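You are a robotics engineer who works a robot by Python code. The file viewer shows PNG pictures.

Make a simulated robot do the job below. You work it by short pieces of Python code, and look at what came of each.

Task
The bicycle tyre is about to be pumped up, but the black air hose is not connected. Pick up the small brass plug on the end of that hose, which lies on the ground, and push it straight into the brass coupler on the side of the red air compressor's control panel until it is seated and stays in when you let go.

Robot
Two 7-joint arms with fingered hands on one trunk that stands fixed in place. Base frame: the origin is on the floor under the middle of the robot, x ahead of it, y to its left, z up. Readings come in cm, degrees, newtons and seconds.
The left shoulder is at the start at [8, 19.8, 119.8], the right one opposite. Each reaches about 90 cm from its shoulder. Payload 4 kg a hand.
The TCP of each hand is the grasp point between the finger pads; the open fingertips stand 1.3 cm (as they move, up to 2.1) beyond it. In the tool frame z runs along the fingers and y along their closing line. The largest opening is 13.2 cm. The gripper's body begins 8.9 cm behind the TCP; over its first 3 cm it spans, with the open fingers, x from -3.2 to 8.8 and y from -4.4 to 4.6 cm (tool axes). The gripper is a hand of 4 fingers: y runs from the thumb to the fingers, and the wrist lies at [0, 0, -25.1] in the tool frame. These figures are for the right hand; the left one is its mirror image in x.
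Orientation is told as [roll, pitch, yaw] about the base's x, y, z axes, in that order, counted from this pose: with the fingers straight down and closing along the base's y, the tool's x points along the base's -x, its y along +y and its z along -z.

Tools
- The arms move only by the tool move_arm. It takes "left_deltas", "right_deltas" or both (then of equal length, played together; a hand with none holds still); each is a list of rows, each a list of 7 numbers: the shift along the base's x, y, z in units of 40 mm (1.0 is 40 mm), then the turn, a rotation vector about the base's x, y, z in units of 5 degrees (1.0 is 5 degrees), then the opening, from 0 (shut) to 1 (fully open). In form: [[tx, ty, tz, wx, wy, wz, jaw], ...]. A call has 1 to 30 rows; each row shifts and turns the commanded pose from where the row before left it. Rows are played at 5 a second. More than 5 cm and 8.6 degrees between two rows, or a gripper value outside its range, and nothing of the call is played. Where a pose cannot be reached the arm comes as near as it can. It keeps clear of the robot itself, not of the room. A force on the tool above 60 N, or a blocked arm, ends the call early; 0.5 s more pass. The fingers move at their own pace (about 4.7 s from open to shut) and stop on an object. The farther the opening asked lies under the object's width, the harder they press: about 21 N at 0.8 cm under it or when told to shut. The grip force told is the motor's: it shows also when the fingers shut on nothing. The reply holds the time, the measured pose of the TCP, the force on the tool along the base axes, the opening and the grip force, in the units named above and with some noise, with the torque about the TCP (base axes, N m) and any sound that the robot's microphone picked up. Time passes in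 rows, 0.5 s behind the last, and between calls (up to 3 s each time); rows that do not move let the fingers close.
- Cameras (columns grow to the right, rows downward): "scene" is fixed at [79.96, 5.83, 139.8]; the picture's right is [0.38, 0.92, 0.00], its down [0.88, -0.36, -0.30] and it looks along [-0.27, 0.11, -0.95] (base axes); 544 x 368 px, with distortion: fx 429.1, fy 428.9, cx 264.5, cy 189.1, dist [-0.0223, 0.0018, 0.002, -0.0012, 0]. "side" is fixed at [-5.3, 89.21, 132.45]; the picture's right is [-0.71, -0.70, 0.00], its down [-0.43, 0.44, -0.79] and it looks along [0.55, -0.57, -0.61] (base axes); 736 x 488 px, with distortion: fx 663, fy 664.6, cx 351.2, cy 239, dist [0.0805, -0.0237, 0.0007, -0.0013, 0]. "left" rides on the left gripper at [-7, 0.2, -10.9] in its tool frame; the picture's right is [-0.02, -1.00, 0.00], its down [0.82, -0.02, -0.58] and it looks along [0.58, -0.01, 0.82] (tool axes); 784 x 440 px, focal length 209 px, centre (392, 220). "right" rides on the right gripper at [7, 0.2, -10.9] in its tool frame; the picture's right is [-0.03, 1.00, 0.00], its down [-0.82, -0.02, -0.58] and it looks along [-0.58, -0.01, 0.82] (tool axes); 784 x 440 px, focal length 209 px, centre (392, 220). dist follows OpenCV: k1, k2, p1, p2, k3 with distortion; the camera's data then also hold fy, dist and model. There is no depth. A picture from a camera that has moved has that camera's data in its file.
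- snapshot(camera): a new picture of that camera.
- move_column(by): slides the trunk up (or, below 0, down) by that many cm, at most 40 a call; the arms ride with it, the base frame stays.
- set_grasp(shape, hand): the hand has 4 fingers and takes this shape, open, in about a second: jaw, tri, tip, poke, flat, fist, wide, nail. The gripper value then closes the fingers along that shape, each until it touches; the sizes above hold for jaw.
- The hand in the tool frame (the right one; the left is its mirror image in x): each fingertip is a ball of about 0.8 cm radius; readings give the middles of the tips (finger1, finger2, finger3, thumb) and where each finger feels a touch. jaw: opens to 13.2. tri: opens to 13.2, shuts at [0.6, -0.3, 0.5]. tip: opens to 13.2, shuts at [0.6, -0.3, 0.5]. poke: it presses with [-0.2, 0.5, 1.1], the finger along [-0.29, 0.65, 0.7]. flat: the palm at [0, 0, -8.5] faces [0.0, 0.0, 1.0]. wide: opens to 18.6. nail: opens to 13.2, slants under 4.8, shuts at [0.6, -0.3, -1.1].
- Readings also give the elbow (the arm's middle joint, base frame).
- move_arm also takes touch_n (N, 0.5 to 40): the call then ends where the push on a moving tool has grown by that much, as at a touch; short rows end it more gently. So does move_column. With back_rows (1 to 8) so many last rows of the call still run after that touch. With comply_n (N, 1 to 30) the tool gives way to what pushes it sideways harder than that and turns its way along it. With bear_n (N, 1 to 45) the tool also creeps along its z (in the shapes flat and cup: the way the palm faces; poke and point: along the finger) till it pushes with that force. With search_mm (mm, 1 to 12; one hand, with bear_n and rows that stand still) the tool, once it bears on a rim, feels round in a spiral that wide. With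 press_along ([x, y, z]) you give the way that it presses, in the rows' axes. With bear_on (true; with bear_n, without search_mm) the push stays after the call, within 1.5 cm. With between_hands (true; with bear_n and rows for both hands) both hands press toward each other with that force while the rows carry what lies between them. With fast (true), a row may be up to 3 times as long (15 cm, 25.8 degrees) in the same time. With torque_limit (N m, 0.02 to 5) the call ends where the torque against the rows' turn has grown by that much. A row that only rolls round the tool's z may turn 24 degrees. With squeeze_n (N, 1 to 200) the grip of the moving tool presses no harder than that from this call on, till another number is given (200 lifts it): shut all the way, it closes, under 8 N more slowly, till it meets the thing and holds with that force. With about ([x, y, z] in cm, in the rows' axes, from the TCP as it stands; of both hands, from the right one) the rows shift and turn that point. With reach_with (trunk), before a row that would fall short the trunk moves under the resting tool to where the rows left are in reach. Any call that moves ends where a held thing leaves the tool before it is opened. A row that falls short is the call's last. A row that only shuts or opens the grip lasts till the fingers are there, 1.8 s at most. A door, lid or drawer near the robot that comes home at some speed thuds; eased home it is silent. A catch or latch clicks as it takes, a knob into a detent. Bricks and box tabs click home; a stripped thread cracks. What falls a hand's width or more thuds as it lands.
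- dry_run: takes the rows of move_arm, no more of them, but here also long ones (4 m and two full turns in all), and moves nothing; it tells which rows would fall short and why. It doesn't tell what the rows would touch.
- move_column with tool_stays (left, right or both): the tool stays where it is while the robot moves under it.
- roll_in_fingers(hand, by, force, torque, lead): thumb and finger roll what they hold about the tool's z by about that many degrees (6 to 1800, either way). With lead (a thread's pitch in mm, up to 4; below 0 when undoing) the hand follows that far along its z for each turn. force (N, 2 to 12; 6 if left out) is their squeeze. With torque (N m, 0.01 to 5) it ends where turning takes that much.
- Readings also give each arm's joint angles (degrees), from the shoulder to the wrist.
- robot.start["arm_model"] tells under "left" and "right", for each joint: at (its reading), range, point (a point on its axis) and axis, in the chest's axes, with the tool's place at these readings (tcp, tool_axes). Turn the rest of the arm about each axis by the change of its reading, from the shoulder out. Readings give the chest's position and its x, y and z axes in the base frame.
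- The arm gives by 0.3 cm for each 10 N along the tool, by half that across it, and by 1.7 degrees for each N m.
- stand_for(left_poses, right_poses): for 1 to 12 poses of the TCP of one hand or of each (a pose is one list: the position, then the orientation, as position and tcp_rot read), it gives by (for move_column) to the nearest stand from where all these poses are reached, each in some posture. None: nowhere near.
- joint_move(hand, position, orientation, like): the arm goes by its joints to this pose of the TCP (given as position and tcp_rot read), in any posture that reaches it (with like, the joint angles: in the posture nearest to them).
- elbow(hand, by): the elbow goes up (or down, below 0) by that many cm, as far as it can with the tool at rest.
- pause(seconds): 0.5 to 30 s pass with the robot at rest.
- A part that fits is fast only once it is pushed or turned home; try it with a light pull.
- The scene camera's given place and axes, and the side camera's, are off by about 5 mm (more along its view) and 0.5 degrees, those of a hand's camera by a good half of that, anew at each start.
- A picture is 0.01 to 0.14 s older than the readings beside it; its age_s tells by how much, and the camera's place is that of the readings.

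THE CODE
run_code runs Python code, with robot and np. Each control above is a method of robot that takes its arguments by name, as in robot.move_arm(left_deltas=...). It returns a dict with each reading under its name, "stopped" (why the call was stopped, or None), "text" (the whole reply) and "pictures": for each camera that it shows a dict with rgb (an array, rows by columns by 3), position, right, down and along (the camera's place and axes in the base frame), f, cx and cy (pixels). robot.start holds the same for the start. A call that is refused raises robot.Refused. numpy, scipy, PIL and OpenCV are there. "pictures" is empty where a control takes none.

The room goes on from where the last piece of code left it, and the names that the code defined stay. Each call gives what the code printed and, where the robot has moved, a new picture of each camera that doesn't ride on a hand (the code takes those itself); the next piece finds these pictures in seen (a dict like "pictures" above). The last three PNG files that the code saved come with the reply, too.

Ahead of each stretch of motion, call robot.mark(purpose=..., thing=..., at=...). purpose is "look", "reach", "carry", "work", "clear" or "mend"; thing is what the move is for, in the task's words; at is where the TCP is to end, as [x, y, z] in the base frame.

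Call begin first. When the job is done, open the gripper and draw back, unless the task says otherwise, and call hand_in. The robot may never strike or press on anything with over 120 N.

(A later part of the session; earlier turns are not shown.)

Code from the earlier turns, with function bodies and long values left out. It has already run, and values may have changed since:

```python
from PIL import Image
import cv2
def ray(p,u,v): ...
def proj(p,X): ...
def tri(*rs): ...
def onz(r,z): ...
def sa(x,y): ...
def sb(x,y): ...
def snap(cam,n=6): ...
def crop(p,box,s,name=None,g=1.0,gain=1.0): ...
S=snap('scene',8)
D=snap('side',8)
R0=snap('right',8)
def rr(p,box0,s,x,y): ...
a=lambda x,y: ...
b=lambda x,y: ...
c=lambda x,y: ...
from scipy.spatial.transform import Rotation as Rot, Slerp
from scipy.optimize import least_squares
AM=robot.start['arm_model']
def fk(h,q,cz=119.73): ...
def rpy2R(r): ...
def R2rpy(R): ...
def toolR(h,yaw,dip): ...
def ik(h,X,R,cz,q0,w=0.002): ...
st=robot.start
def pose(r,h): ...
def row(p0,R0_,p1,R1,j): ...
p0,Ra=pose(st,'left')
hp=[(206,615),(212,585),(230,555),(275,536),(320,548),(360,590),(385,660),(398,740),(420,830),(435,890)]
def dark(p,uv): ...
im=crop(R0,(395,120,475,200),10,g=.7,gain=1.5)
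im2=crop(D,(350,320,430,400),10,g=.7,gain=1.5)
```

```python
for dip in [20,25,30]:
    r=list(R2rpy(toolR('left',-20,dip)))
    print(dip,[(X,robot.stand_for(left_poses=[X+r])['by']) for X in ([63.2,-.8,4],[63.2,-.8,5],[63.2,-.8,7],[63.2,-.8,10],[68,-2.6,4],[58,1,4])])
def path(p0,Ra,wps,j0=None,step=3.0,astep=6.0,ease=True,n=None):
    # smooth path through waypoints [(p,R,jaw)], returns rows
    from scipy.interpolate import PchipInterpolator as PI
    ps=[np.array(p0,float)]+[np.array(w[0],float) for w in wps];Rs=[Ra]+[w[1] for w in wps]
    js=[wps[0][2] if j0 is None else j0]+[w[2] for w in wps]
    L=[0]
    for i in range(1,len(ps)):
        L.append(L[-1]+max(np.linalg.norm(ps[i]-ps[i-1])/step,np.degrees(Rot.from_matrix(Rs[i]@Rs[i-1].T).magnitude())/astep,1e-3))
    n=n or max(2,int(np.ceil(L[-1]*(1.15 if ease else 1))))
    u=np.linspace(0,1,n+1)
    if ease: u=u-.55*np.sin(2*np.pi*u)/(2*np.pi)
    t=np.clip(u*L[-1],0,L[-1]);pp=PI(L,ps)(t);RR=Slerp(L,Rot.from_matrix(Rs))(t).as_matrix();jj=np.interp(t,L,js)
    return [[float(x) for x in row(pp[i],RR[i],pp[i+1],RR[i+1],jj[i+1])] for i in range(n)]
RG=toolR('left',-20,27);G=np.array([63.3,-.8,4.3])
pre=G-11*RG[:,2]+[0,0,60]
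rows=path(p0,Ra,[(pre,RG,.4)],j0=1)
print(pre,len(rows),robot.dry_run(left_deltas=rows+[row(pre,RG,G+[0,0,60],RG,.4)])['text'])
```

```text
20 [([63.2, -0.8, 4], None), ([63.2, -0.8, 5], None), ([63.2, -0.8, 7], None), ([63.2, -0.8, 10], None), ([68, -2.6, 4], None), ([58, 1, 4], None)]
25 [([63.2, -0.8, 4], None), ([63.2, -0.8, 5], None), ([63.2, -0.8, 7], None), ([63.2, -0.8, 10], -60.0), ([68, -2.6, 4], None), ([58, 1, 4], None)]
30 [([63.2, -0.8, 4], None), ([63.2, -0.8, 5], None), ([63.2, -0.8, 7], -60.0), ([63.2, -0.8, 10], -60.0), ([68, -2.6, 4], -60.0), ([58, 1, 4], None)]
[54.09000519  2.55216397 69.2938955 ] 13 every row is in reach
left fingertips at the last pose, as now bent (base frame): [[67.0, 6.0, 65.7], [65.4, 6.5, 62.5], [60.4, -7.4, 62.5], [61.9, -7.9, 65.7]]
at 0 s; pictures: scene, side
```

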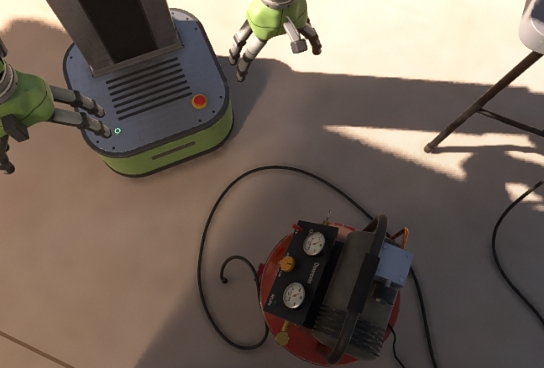

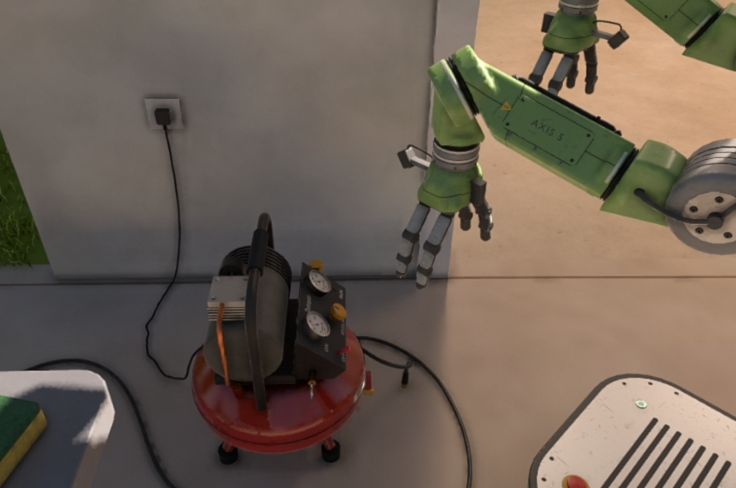

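```python
def clear(X,R,cz):
    W=np.array(X)-25.1*R[:,2];out=[]
    for q3 in range(-25,70,10):
        def f(v):
            q=np.array([v[0],v[1],q3,v[2],0,0,0]);return fk('left',q,cz)[2][5]-W
        s=least_squares(f,[-20,5,55],bounds=([-107,-66,2],[107,124,147]))
        if np.linalg.norm(s.fun)>.1: continue
        pts=fk('left',np.array([s.x[0],s.x[1],q3,s.x[2],0,0,0]),cz)[2]
        seg=np.vstack([np.linspace(pts[i],pts[i+1],20) for i in (2,3,4)])
        d=np.hypot(np.maximum(seg[:,0]-22,0),np.maximum(seg[:,2]-23,0)).min()
        out.append((q3,round(float(d),1)))
    return out
for nm,X,dip,by in [('ok',[63.2,-.8,7],30,60),('ok',[68,-2.6,4],30,60),('ok',[63.2,-.8,4],35,60),('ok',[63.2,-.8,10],25,60),('no',[63.2,-.8,5],30,60),('no',[68,-2.6,4],25,60),('no',[63.2,-.8,10],20,60)]:
    print(nm,clear(X,toolR('left',-20,dip),119.73-by))
for by in [56,54,53,52,51]:
    for dip in [25,30]:
        R_=toolR('left',-20,dip)
        print(by,dip,clear(G,R_,119.73-by),'pre',clear(G+[-5,1.8,5],R_,119.73-by))
```

```text
ok [(-25, 0.0), (-15, 0.0), (-5, 0.0), (5, 0.2), (15, 0.5), (25, 1.1), (35, 1.9), (45, 3.0), (55, 4.3), (65, 6.1)]
ok [(-25, 4.3), (-15, 4.1), (-5, 4.2), (5, 4.6), (15, 5.3), (25, 6.4), (35, 8.0)]
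ok [(-25, 0.6), (-15, 0.4), (-5, 0.5), (5, 0.8), (15, 1.2), (25, 1.9), (35, 2.9), (45, 4.1), (55, 5.6), (65, 7.9)]
ok [(-25, 0.0), (-15, 0.0), (-5, 0.0), (5, 0.0), (15, 0.1), (25, 0.6), (35, 1.3), (45, 2.3), (55, 3.6), (65, 5.2)]
no [(-25, 0.0), (-15, 0.0), (-5, 0.0), (5, 0.0), (15, 0.3), (25, 1.0), (35, 1.9), (45, 3.1), (55, 4.6), (65, 6.9)]
no [(-25, 4.0), (-15, 3.7), (-5, 3.8), (5, 4.2), (15, 4.9), (25, 6.2), (35, 8.2)]
no [(-25, 0.0), (-15, 0.0), (-5, 0.0), (5, 0.0), (15, 0.0), (25, 0.0), (35, 0.5), (45, 1.6), (55, 2.9), (65, 4.6)]
56 25 [(-25, 2.6), (-15, 2.4), (-5, 2.5), (5, 2.8), (15, 3.4), (25, 4.3), (35, 5.9)] pre [(-25, 0.5), (-15, 0.4), (-5, 0.4), (5, 0.6), (15, 0.9), (25, 1.4), (35, 2.0), (45, 2.8), (55, 3.8), (65, 5.0)]
56 30 [(-25, 3.2), (-15, 3.0), (-5, 3.0), (5, 3.3), (15, 3.9), (25, 4.7), (35, 5.9), (45, 8.1)] pre [(-25, 1.5), (-15, 1.4), (-5, 1.4), (5, 1.6), (15, 1.9), (25, 2.4), (35, 3.0), (45, 3.8), (55, 4.8), (65, 5.9)]
54 25 [(-25, 4.7), (-15, 4.5), (-5, 4.5), (5, 4.9), (15, 5.8), (25, 7.4)] pre [(-25, 1.6), (-15, 1.5), (-5, 1.5), (5, 1.7), (15, 2.1), (25, 2.6), (35, 3.2), (45, 4.1), (55, 5.1), (65, 6.5)]
54 30 [(-25, 5.0), (-15, 4.8), (-5, 4.9), (5, 5.2), (15, 5.9), (25, 7.0), (35, 9.2)] pre [(-25, 2.7), (-15, 2.5), (-5, 2.6), (5, 2.8), (15, 3.1), (25, 3.6), (35, 4.2), (45, 5.1), (55, 6.1), (65, 7.4)]
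53 25 [(-25, 6.1), (-15, 5.8), (-5, 5.8), (5, 6.4), (15, 7.6)] pre [(-25, 2.2), (-15, 2.1), (-5, 2.1), (5, 2.3), (15, 2.7), (25, 3.2), (35, 3.9), (45, 4.7), (55, 5.9), (65, 7.5)]
53 30 [(-25, 6.1), (-15, 5.9), (-5, 5.9), (5, 6.3), (15, 7.2), (25, 8.7)] pre [(-25, 3.2), (-15, 3.1), (-5, 3.2), (5, 3.3), (15, 3.7), (25, 4.2), (35, 4.9), (45, 5.7), (55, 6.8), (65, 8.1)]
52 25 [(-25, 8.0), (-15, 7.5), (-5, 7.6), (5, 8.6)] pre [(-25, 2.9), (-15, 2.7), (-5, 2.8), (5, 3.0), (15, 3.3), (25, 3.8), (35, 4.5), (45, 5.4), (55, 6.7)]
52 30 [(-25, 7.4), (-15, 7.1), (-5, 7.2), (5, 7.7), (15, 8.8)] pre [(-25, 3.8), (-15, 3.7), (-5, 3.8), (5, 3.9), (15, 4.3), (25, 4.8), (35, 5.5), (45, 6.4), (55, 7.5), (65, 9.0)]
51 25 [] pre [(-25, 3.5), (-15, 3.3), (-5, 3.4), (5, 3.6), (15, 3.9), (25, 4.5), (35, 5.2), (45, 6.2), (55, 7.6)]
51 30 [(-25, 9.2), (-15, 8.7), (-5, 8.8), (5, 9.6)] pre [(-25, 4.5), (-15, 4.3), (-5, 4.4), (5, 4.6), (15, 4.9), (25, 5.5), (35, 6.2), (45, 7.1), (55, 8.3)]
at 0 s; pictures: none, as the robot has not moved
```

```python
robot.mark(purpose='reach',thing='brass plug on the air hose',at=[37.85,25.65,20.5])
r=robot.move_column(by=-40);print(r['stopped'])
r=robot.move_column(by=-12.5);print(r['text'])
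R1=snap('right',4)
u=proj(R1,G).astype(int);print(u)
crop(R1,(0,0,784,440),2,'a.png')
crop(R1,(u[0]-30,u[1]-30,u[0]+30,u[1]+30),14,'b.png',g=.7,gain=1.3)
```

```text
None
time_s: 1.9
left_position: [37.83, 25.85, 68.83]
left_tcp_rot: [0.0, 0.1, 0.0]
left_contact_force: [-0.5, -1.0, -0.4]
left_ft_torque: [-0.02, -0.01, -0.01]
left_width: 13.17
left_grasp_force: 0.0
left_shape: jaw
left_fingertips: [[-1.83, 7.4, 0.51], [1.8, 7.45, 0.46], [1.84, -7.42, 0.51], [-1.85, -7.4, 0.46]]
left_joint angles: [11.6, -37.4, 62.4, 81.4, 50.5, -135.2, 128.9]
left_elbow: [8.28, 19.81, 88.84]
left hand out of reach, approached as far as the arm can: row 1 (row 1: the arm would meet the robot's body; short by 11.9 cm and 0.0 degrees)
right_position: [44.17, -12.61, 77.09]
right_tcp_rot: [-0.1, 0.1, 0.1]
right_contact_force: [0.3, 0.4, -0.1]
right_ft_torque: [0.03, -0.04, 0.04]
right_width: 13.2
right_grasp_force: 0.0
right_shape: jaw
right_fingertips: [[1.73, 7.38, 0.55], [-1.76, 7.38, 0.55], [-1.82, -7.34, 0.51], [1.75, -7.36, 0.46]]
right_joint angles: [-11.2, -22.5, 67.9, 72.6, 105.8, 163.9, 27.0]
right_elbow: [16.17, -18.27, 91.21]
trunk travel left (down, up): [-56.7, 27.3]
chest position: [0.17, 0.06, 115.95]
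chest axes: [[1.0, 0.0, -0.0013], [0.0, 1.0, -0.0003], [0.0013, 0.0003, 1.0]]
[422 152]
at 2 s; pictures: scene, side, a.png, b.png
```

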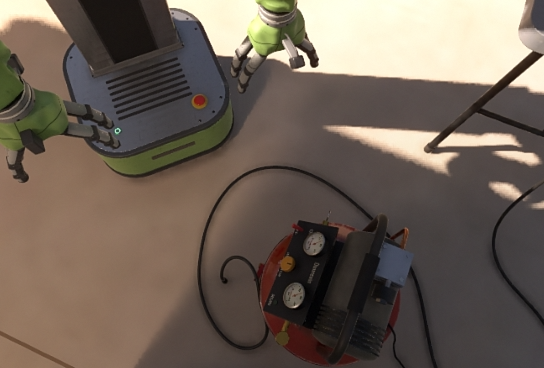

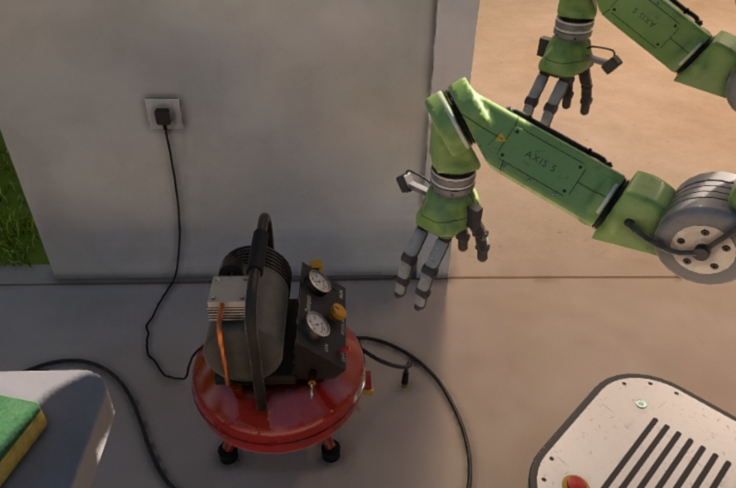

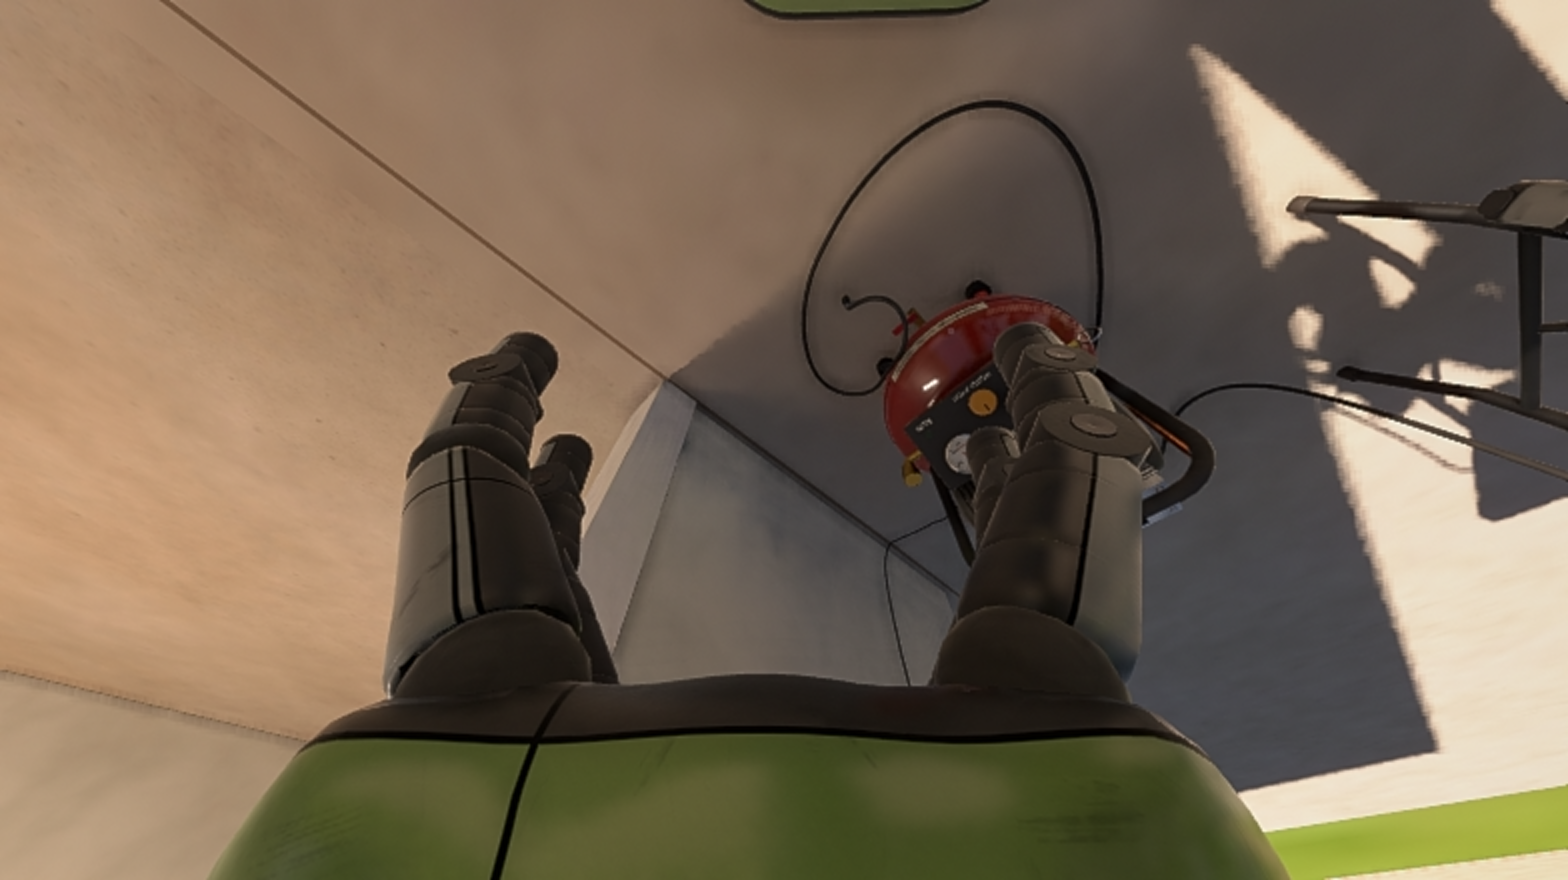

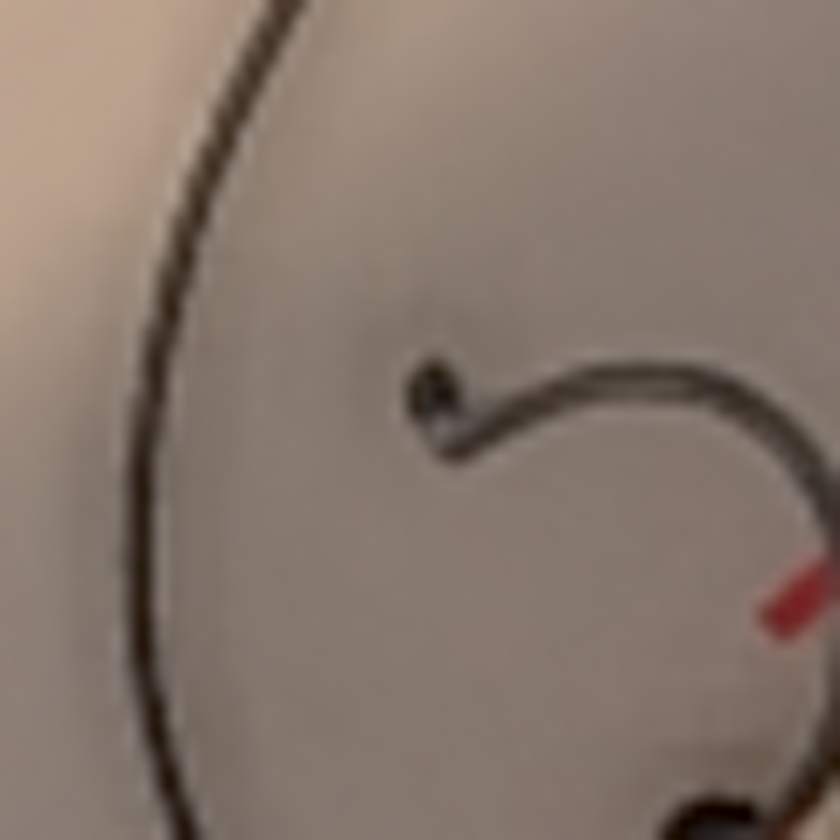

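```python
p0,Ra=pose(r,'left')
RG=toolR('left',-19,29)
pre=np.array([55.5,1.9,66.0])
rows=path(p0,Ra,[(pre,RG,.38)],j0=1)
d=robot.dry_run(left_deltas=rows);print(len(rows),d['text'])
print(clear(pre-[0,0,48.5],RG,67.3))
if d['text'].startswith('every'):
    robot.mark(purpose='reach',thing='brass plug on the air hose',at=list(pre))
    r=robot.move_arm(left_deltas=rows);print(r['text'])
    print(fk('left',np.array(r['left_joint angles']),67.3)[2].round(1))
```

```text
13 every row is in reach
left fingertips at the last pose, as now bent (base frame): [[59.1, 8.5, 67.4], [57.5, 9.1, 64.3], [52.7, -4.9, 64.2], [54.3, -5.5, 67.4]]
[(-25, 6.8), (-15, 6.7), (-5, 6.8), (5, 6.9), (15, 7.2), (25, 7.5), (35, 8.0), (45, 8.5), (55, 9.1), (65, 9.8)]
time_s: 2.9
left_position: [38.81, 24.71, 68.68]
left_tcp_rot: [-0.7, -2.8, -0.7]
left_contact_force: [0.3, -0.9, -0.5]
left_ft_torque: [0.01, -0.02, 0.01]
left_width: 6.42
left_grasp_force: 18.5
left_shape: jaw
left_fingertips: [[-1.78, 3.6, 1.14], [1.84, 3.64, 1.12], [1.74, -3.6, 1.13], [-1.76, -4.76, 1.06]]
left_joint angles: [10.1, -37.7, 60.6, 84.7, 49.7, -132.4, 128.0]
left_elbow: [7.47, 19.56, 88.41]
right_position: [44.18, -12.59, 77.1]
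right_tcp_rot: [-0.1, 0.1, 0.1]
right_contact_force: [-0.6, 1.2, 0.6]
right_ft_torque: [-0.02, 0.03, -0.04]
right_width: 13.2
right_grasp_force: 0.2
right_shape: jaw
right_fingertips: [[1.73, 7.38, 0.55], [-1.76, 7.38, 0.55], [-1.82, -7.34, 0.51], [1.75, -7.36, 0.46]]
right_joint angles: [-11.2, -23.2, 70.1, 71.3, 105.0, 164.8, 26.2]
right_elbow: [15.78, -18.17, 90.87]
left joints allow a turn about the tool's z of: [320.0, 0.0]
trunk travel left (down, up): [-56.7, 27.3]
chest position: [0.17, 0.16, 115.43]
chest axes: [[1.0, 0.0, -0.0013], [0.0, 1.0, -0.0003], [0.0013, 0.0003, 1.0]]
stops so far: 1
stopped in row 3 (left hand): the arm was blocked (arm near the robot's body); the commanded pose is now the measured one
[[ 8.1 19.8 77.3]
 [ 8.1 19.8 67.3]
 [-2.  18.  54. ]
 [ 7.7 19.7 40. ]
 [17.9 21.6 39.5]
 [37.4 25.  45.8]
 [37.8 25.  38.8]]
at 3 s; pictures: scene, side
```

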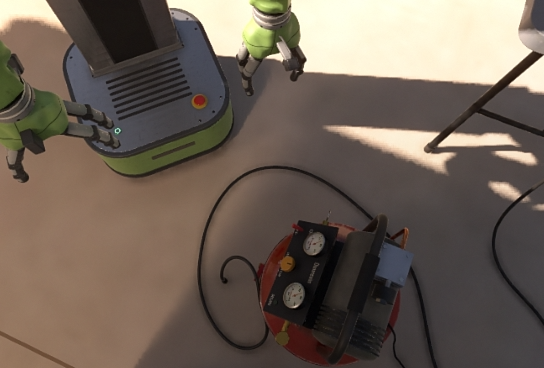

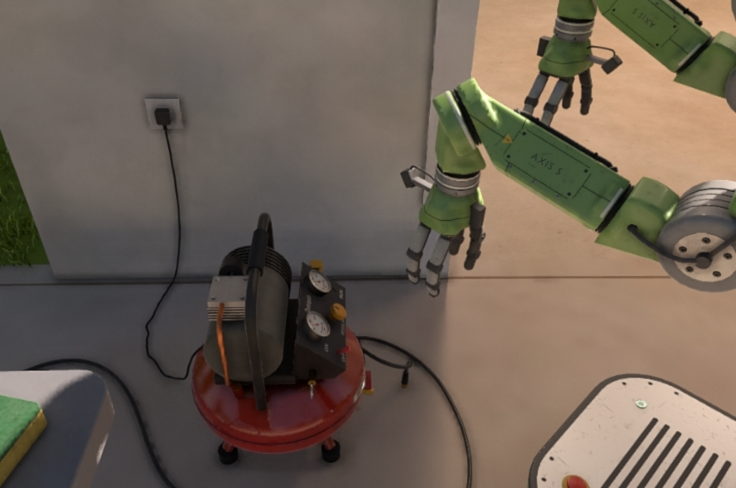

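```python
p0,Ra=pose(r,'left')
sl=Slerp([0,1],Rot.from_matrix([Ra,RG]))
Rm1=sl(.1).as_matrix();Rm2=sl(.5).as_matrix()
w1=np.array([42.5,21,92.5]);w2=np.array([41,14,86.])
wps=[(w1+25.1*Rm1[:,2],Rm1,.45),(w2+25.1*Rm2[:,2],Rm2,.4),(pre,RG,.38)]
print([w[0].round(1) for w in wps])
rows=path(p0,Ra,wps,j0=.48)
q=np.array(r['left_joint angles']);p=p0.copy();R_=Ra.copy()
for w in rows:
    p=p+4*np.array(w[:3]);R_=Rot.from_rotvec(np.array(w[3:6])*5,degrees=True).as_matrix()@R_
    q,e=ik('left',p,R_,115.5,q);print(p.round(1),q.round(0),fk('left',q,115.5)[2][2].round(1))
d=robot.dry_run(left_deltas=rows);print(len(rows),d['text'])
```

```text
[array([46.2, 20.2, 67.7]), array([53.9, 10.7, 64.7]), array([55.5,  1.9, 66. ])]
[40.  24.2 68.6] [   9.  -35.   60.   83.   49. -131.  128.] [ -1.5  18.3 101.8]
[41.3 23.5 68.5] [   8.  -33.   59.   82.   48. -129.  128.] [ -1.   18.6 101.5]
[43.1 22.5 68.2] [   6.  -30.   57.   80.   47. -127.  128.] [ -0.4  19.  101. ]
[45.2 21.  67.9] [   3.  -27.   55.   78.   45. -123.  128.] [  0.5  19.4 100.5]
[47.6 19.  67.3] [   1.  -24.   52.   78.   41. -116.  125.] [  1.2  19.7 100.2]
[50.4 16.2 66.2] [  -3.  -22.   47.   79.   35. -103.  120.] [  1.7  20.2 100. ]
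[52.8 12.9 65.1] [ -7. -21.  42.  79.  29. -89. 116.] [ 2.2 20.5 99.8]
[54.1 10.1 64.7] [-11. -21.  38.  81.  24. -76. 112.] [ 2.1 20.9 99.9]
[54.7  7.7 64.8] [-14. -22.  35.  83.  19. -64. 109.] [  2.   21.3 100. ]
[55.1  5.8 64.9] [-17. -22.  32.  83.  14. -53. 107.] [  2.   21.6 100. ]
[55.3  4.3 65.1] [-19. -22.  30.  83.  10. -45. 105.] [  2.   21.9 100. ]
[55.4  3.3 65.4] [-20. -22.  28.  83.   7. -39. 105.] [  2.1  22.  100. ]
[55.5  2.5 65.7] [-21. -22.  27.  83.   4. -34. 104.] [  2.2  22.1 100. ]
[55.5  1.9 66. ] [-22. -22.  26.  83.   2. -30. 105.] [ 2.3 22.2 99.9]
14 every row is in reach
left fingertips at the last pose, as now bent (base frame): [[58.8, 7.9, 67.5], [57.1, 8.5, 64.3], [52.8, -4.4, 64.2], [54.3, -5.1, 67.4]]
at 4 s; pictures: scene, side
```

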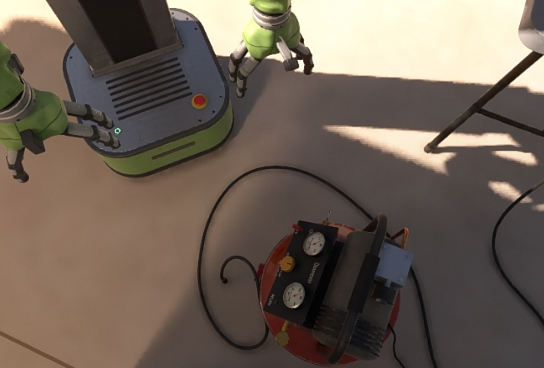

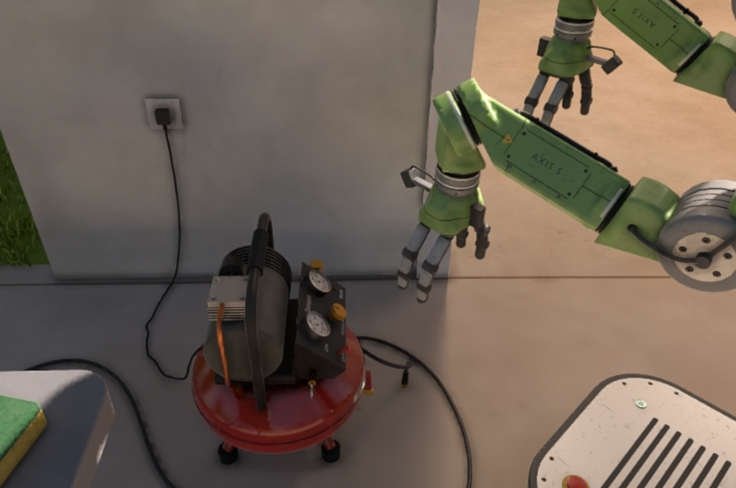

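```python
def show(r,h='left'):
    print({k.replace(h+'_',''):v for k,v in r.items() if k.startswith(h) or k in('stopped','chest position','time_s')})
    for l in r['text'].split('\n'):
        if not l.startswith(('left_','right_','time_s','chest')): print('  ',l)
for w in rows: w[6]=.38
robot.mark(purpose='reach',thing='brass plug on the air hose',at=list(pre))
r=robot.move_arm(left_deltas=rows);show(r)
print(fk('left',np.array(r['left_joint angles']),67.3)[2].round(1))
if not r['stopped']:
    L1=snap('left',4)
    robot.mark(purpose='reach',thing='brass plug on the air hose',at=list(pre-[0,0,24]))
    r=robot.move_column(by=-24);show(r)
    L2=snap('left',4);R2=snap('right',4)
    crop(L2,(0,0,784,440),2,'a.png');crop(R2,(0,0,784,440),2,'b.png')
```

```text
{'stopped': None, 'time_s': 7.2, 'position': [55.39, 1.8, 66.2], 'tcp_rot': [-0.1, -61.1, -18.9], 'contact_force': [-0.3, 0.6, 0.5], 'ft_torque': [-0.05, 0.02, 0.0], 'width': 4.99, 'grasp_force': 0.1, 'shape': 'jaw', 'fingertips': [[-1.82, 3.27, 0.56], [1.86, 3.26, 0.5], [1.71, -3.27, 0.55], [-1.81, -3.25, 0.5]], 'joint angles': [-22.2, -22.8, 26.8, 83.2, 1.3, -30.4, 105.1], 'elbow': [6.43, 20.19, 83.72], "left joints allow a turn about the tool's z of": [270.0, -60.0], 'chest position': [0.17, 0.12, 115.43]}
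   left joints allow a turn about the tool's z of: [270.0, -60.0]
   trunk travel left (down, up): [-56.7, 27.3]
   stops so far: 1
[[ 8.1 19.8 77.3]
 [ 8.1 19.8 67.3]
 [ 2.1 22.3 51.8]
 [ 6.5 20.5 35.3]
 [15.4 16.9 31.3]
 [34.6  9.  30.3]
 [40.4  7.  26.9]]
{'stopped': None, 'time_s': 10.4, 'position': [55.32, 1.75, 42.04], 'tcp_rot': [-0.2, -61.1, -18.8], 'contact_force': [0.6, 0.1, -1.1], 'ft_torque': [0.02, 0.01, -0.04], 'width': 4.99, 'grasp_force': 0.1, 'shape': 'jaw', 'fingertips': [[-1.82, 3.27, 0.56], [1.86, 3.26, 0.5], [1.71, -3.27, 0.55], [-1.81, -3.25, 0.5]], 'joint angles': [-22.1, -21.1, 23.5, 84.6, 1.5, -30.2, 104.9], 'elbow': [6.5, 20.06, 59.6], 'chest position': [0.22, -0.03, 91.74]}
   trunk travel left (down, up): [-32.7, 51.3]
   stops so far: 1
at 10 s; pictures: scene, side, a.png, b.png
```

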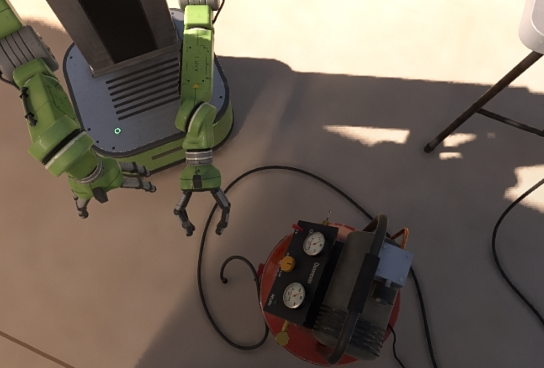

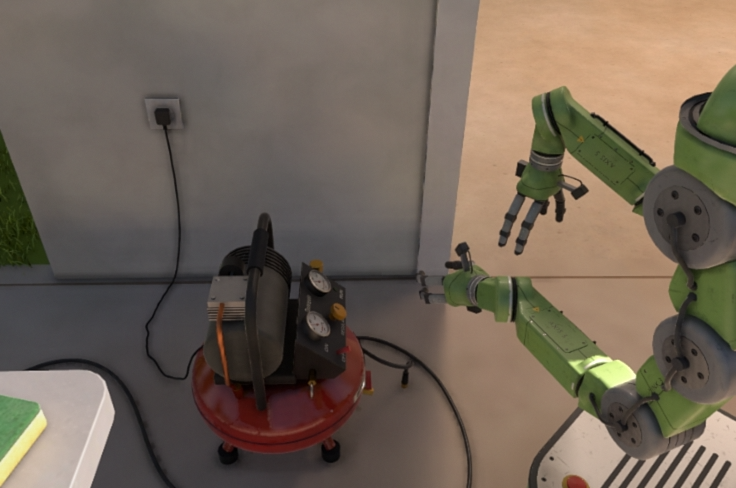

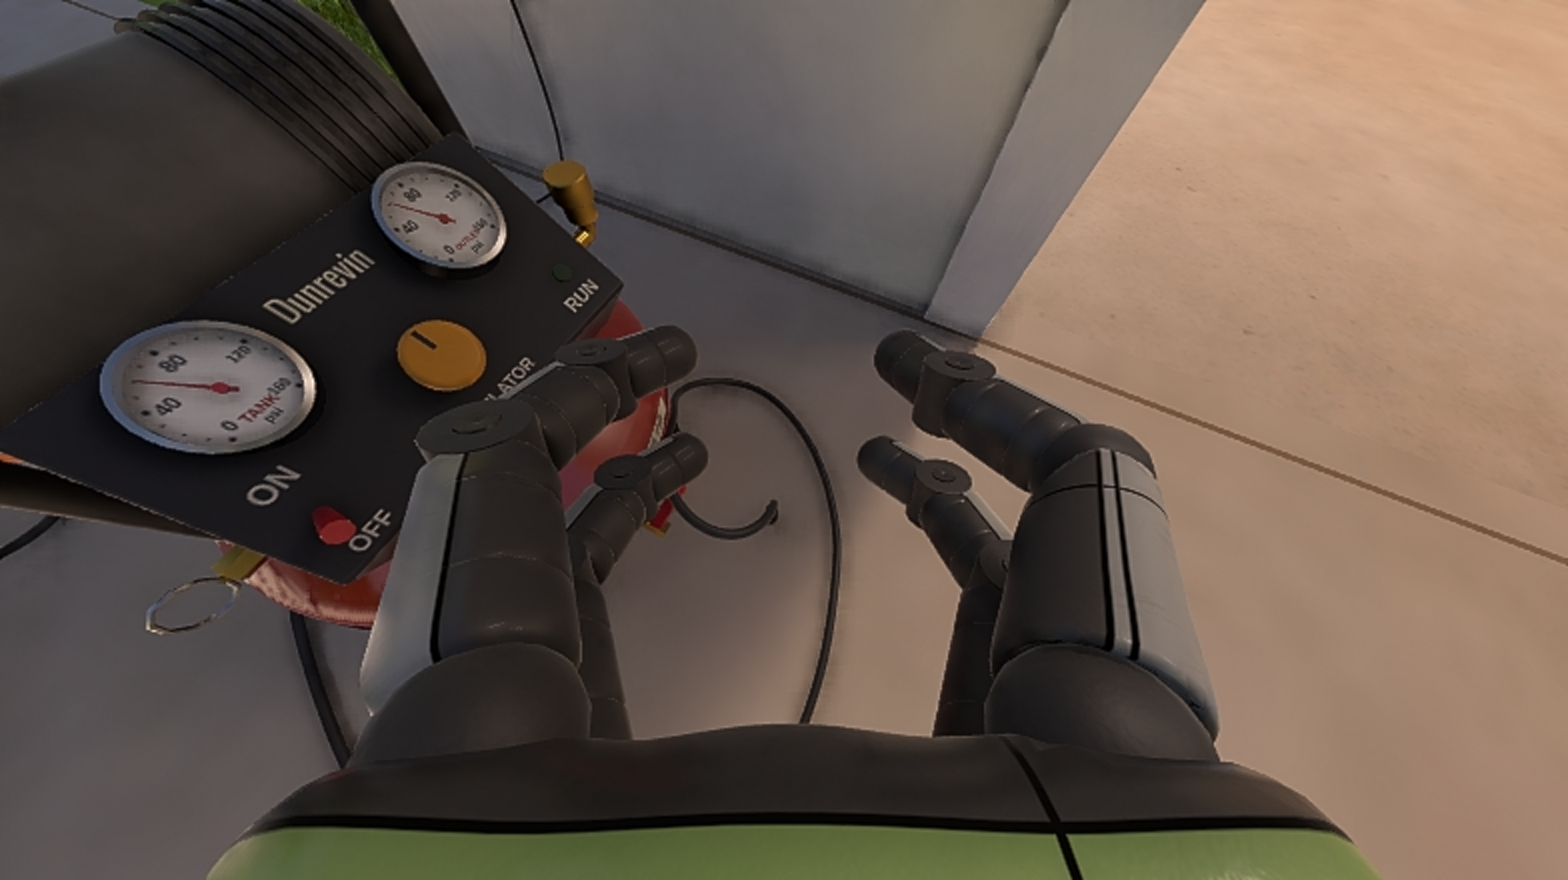

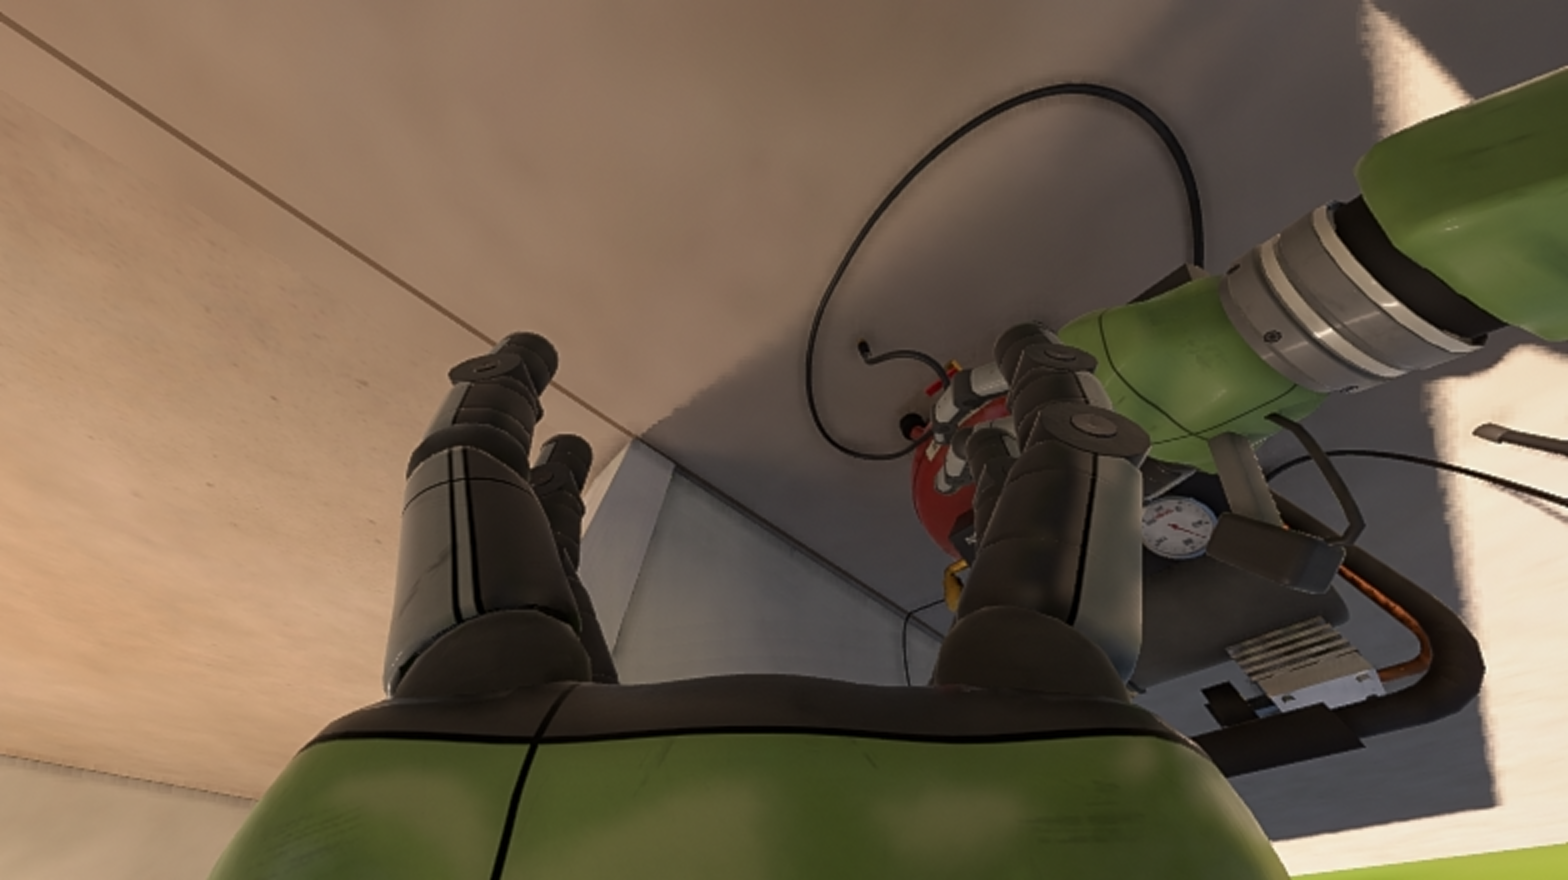

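```python
crop(L2,(260,70,320,130),14,'c.png',g=.7,gain=1.3)
robot.mark(purpose='reach',thing='brass plug on the air hose',at=[55.3,1.8,17.0])
r=robot.move_column(by=-25);show(r)
L3=snap('left',4);R3=snap('right',4)
crop(L3,(0,0,784,440),2,'a.png');crop(R3,(0,0,784,440),2,'b.png')
```

```text
{'stopped': None, 'time_s': 13.9, 'position': [55.26, 1.84, 17.16], 'tcp_rot': [-0.2, -61.1, -18.8], 'contact_force': [-0.4, -0.6, 0.2], 'ft_torque': [0.0, 0.01, 0.02], 'width': 4.99, 'grasp_force': 0.0, 'shape': 'jaw', 'fingertips': [[-1.82, 3.27, 0.56], [1.86, 3.26, 0.5], [1.71, -3.27, 0.55], [-1.81, -3.25, 0.5]], 'joint angles': [-22.1, -20.9, 23.1, 84.8, 1.4, -30.3, 104.9], 'elbow': [6.67, 20.52, 34.69], 'chest position': [0.02, -0.08, 66.8]}
   trunk travel left (down, up): [-7.7, 76.3]
   stops so far: 1
at 14 s; pictures: scene, side, c.png, a.png, b.png
```

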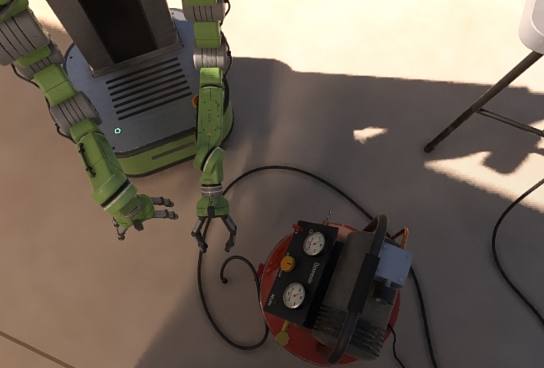

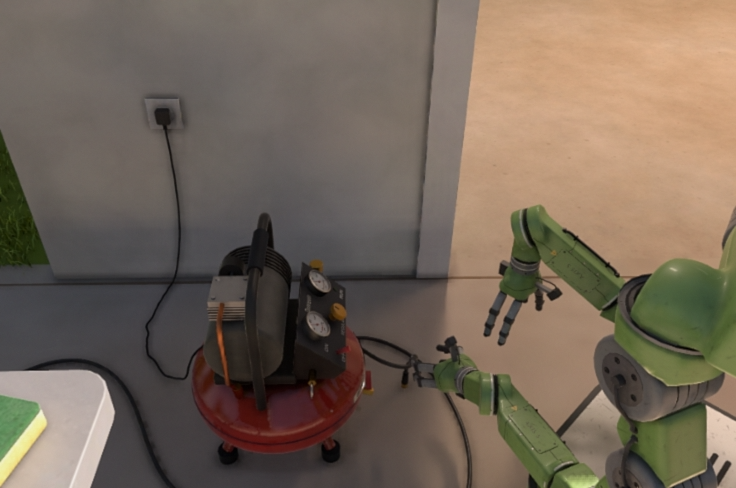

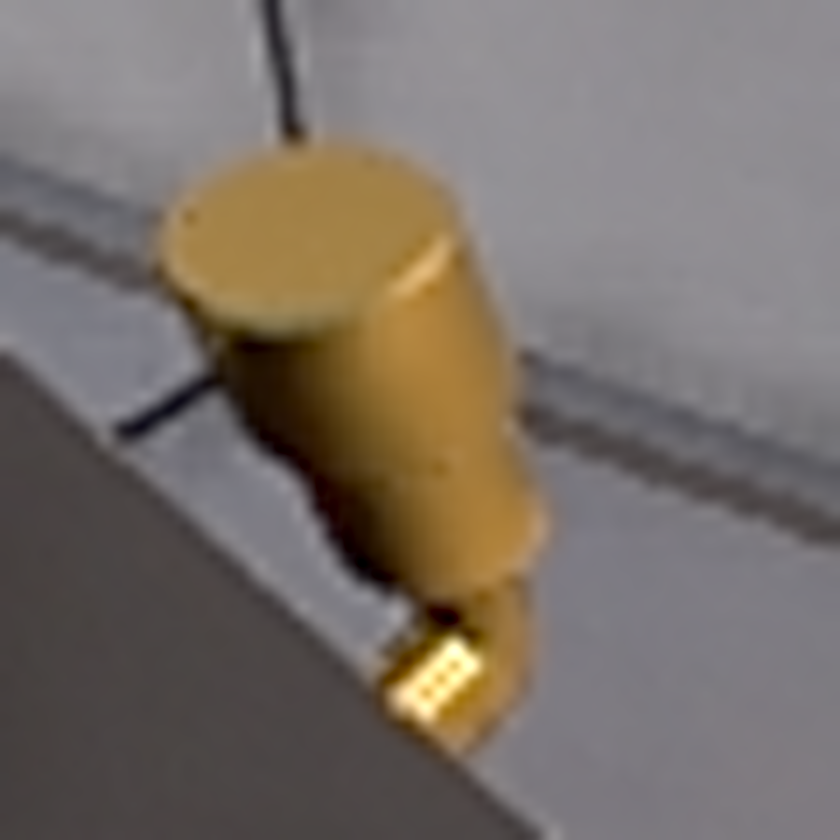

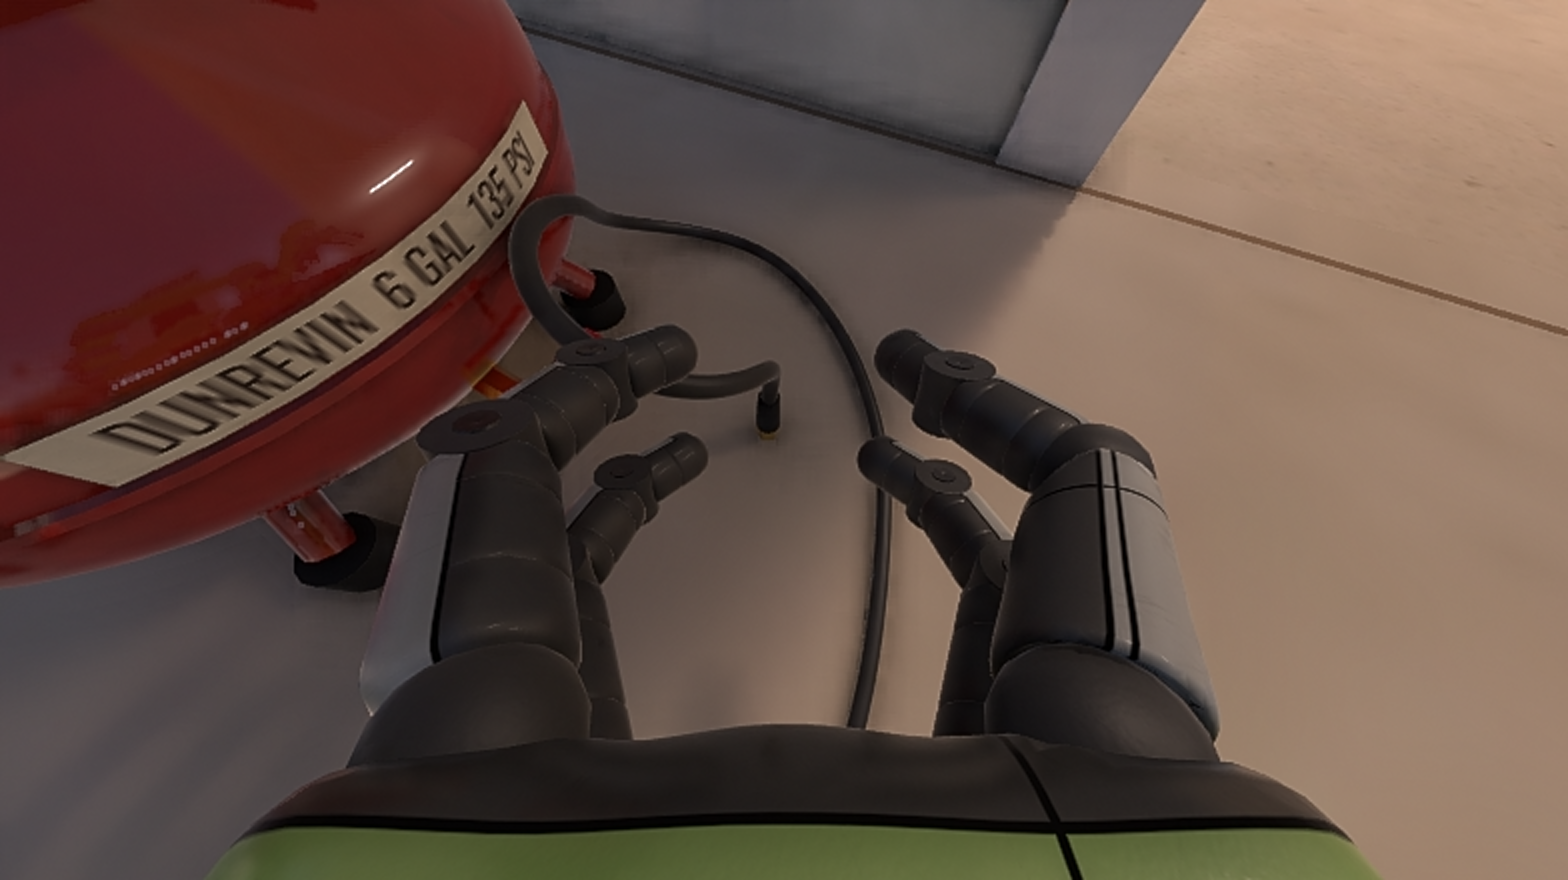

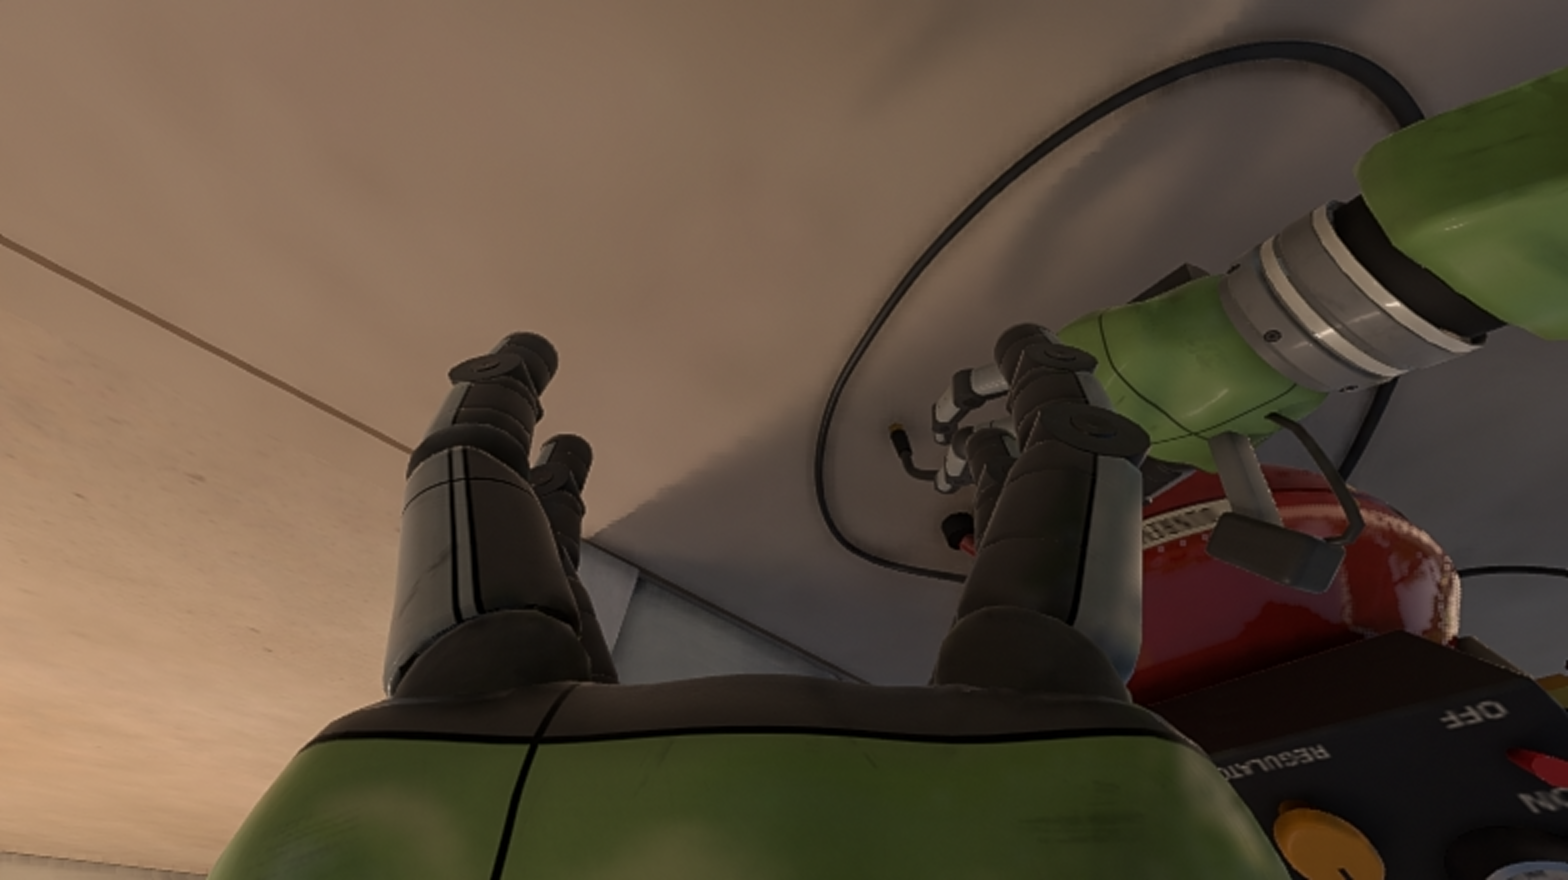

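```python
Image.fromarray(np.hstack([crop(L3,(360,177,410,227),16,g=.6,gain=1.6),crop(R3,(428,198,478,248),16,g=.6,gain=1.6)])).save('a.png')
p0,Ra=pose(r,'left')
for dip in [15,18,21,24,28]:
    R_=toolR('left',-20.5,dip);u=np.array([np.cos(np.radians(-20.5)),np.sin(np.radians(-20.5)),0])
    G=np.array([63.3,-.8,4.0])-.5*R_[:,2]
    rows=path(p0,Ra,[(G-6.5*u+[0,0,4],R_,.3),(G-3*u+[0,0,1],R_,.3),(G,R_,.3)],step=1.5)
    print(dip,len(rows),robot.dry_run(left_deltas=rows)['text'].split('\n')[0])
```

```text
15 13 left hand would fall short: row 4, 5, 6, 7, 8, 9 (row 4: the arm would meet the robot's body; short by 1.5 cm and 2.0 degrees; no clear posture reaches the last pose from here; with reach_with the robot looks for a place from which the rows are in reach)
18 13 left hand would fall short: row 4, 5, 6, 7, 8, 9 (row 4: the arm would meet the robot's body; short by 1.5 cm and 2.0 degrees; no clear posture reaches the last pose from here; with reach_with the robot looks for a place from which the rows are in reach)
21 13 left hand would fall short: row 4, 5, 6, 7, 8, 9 (row 4: the arm would meet the robot's body; short by 0.8 cm and 1.0 degrees; another posture of the arm reaches the last pose; with reach_with the robot looks for a place from which the rows are in reach)
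24 13 left hand would fall short: row 4, 5, 6, 7, 8, 9 (row 4: the arm would meet the robot's body; short by 0.8 cm and 0.0 degrees; another posture of the arm reaches the last pose; with reach_with the robot looks for a place from which the rows are in reach)
28 13 left hand would fall short: row 5, 6, 7, 8, 9 (row 5: the arm would meet the robot's body; short by 0.9 cm and 0.0 degrees; no clear posture reaches the last pose from here; with reach_with the robot looks for a place from which the rows are in reach)
at 14 s; pictures: scene, side, a.png
```

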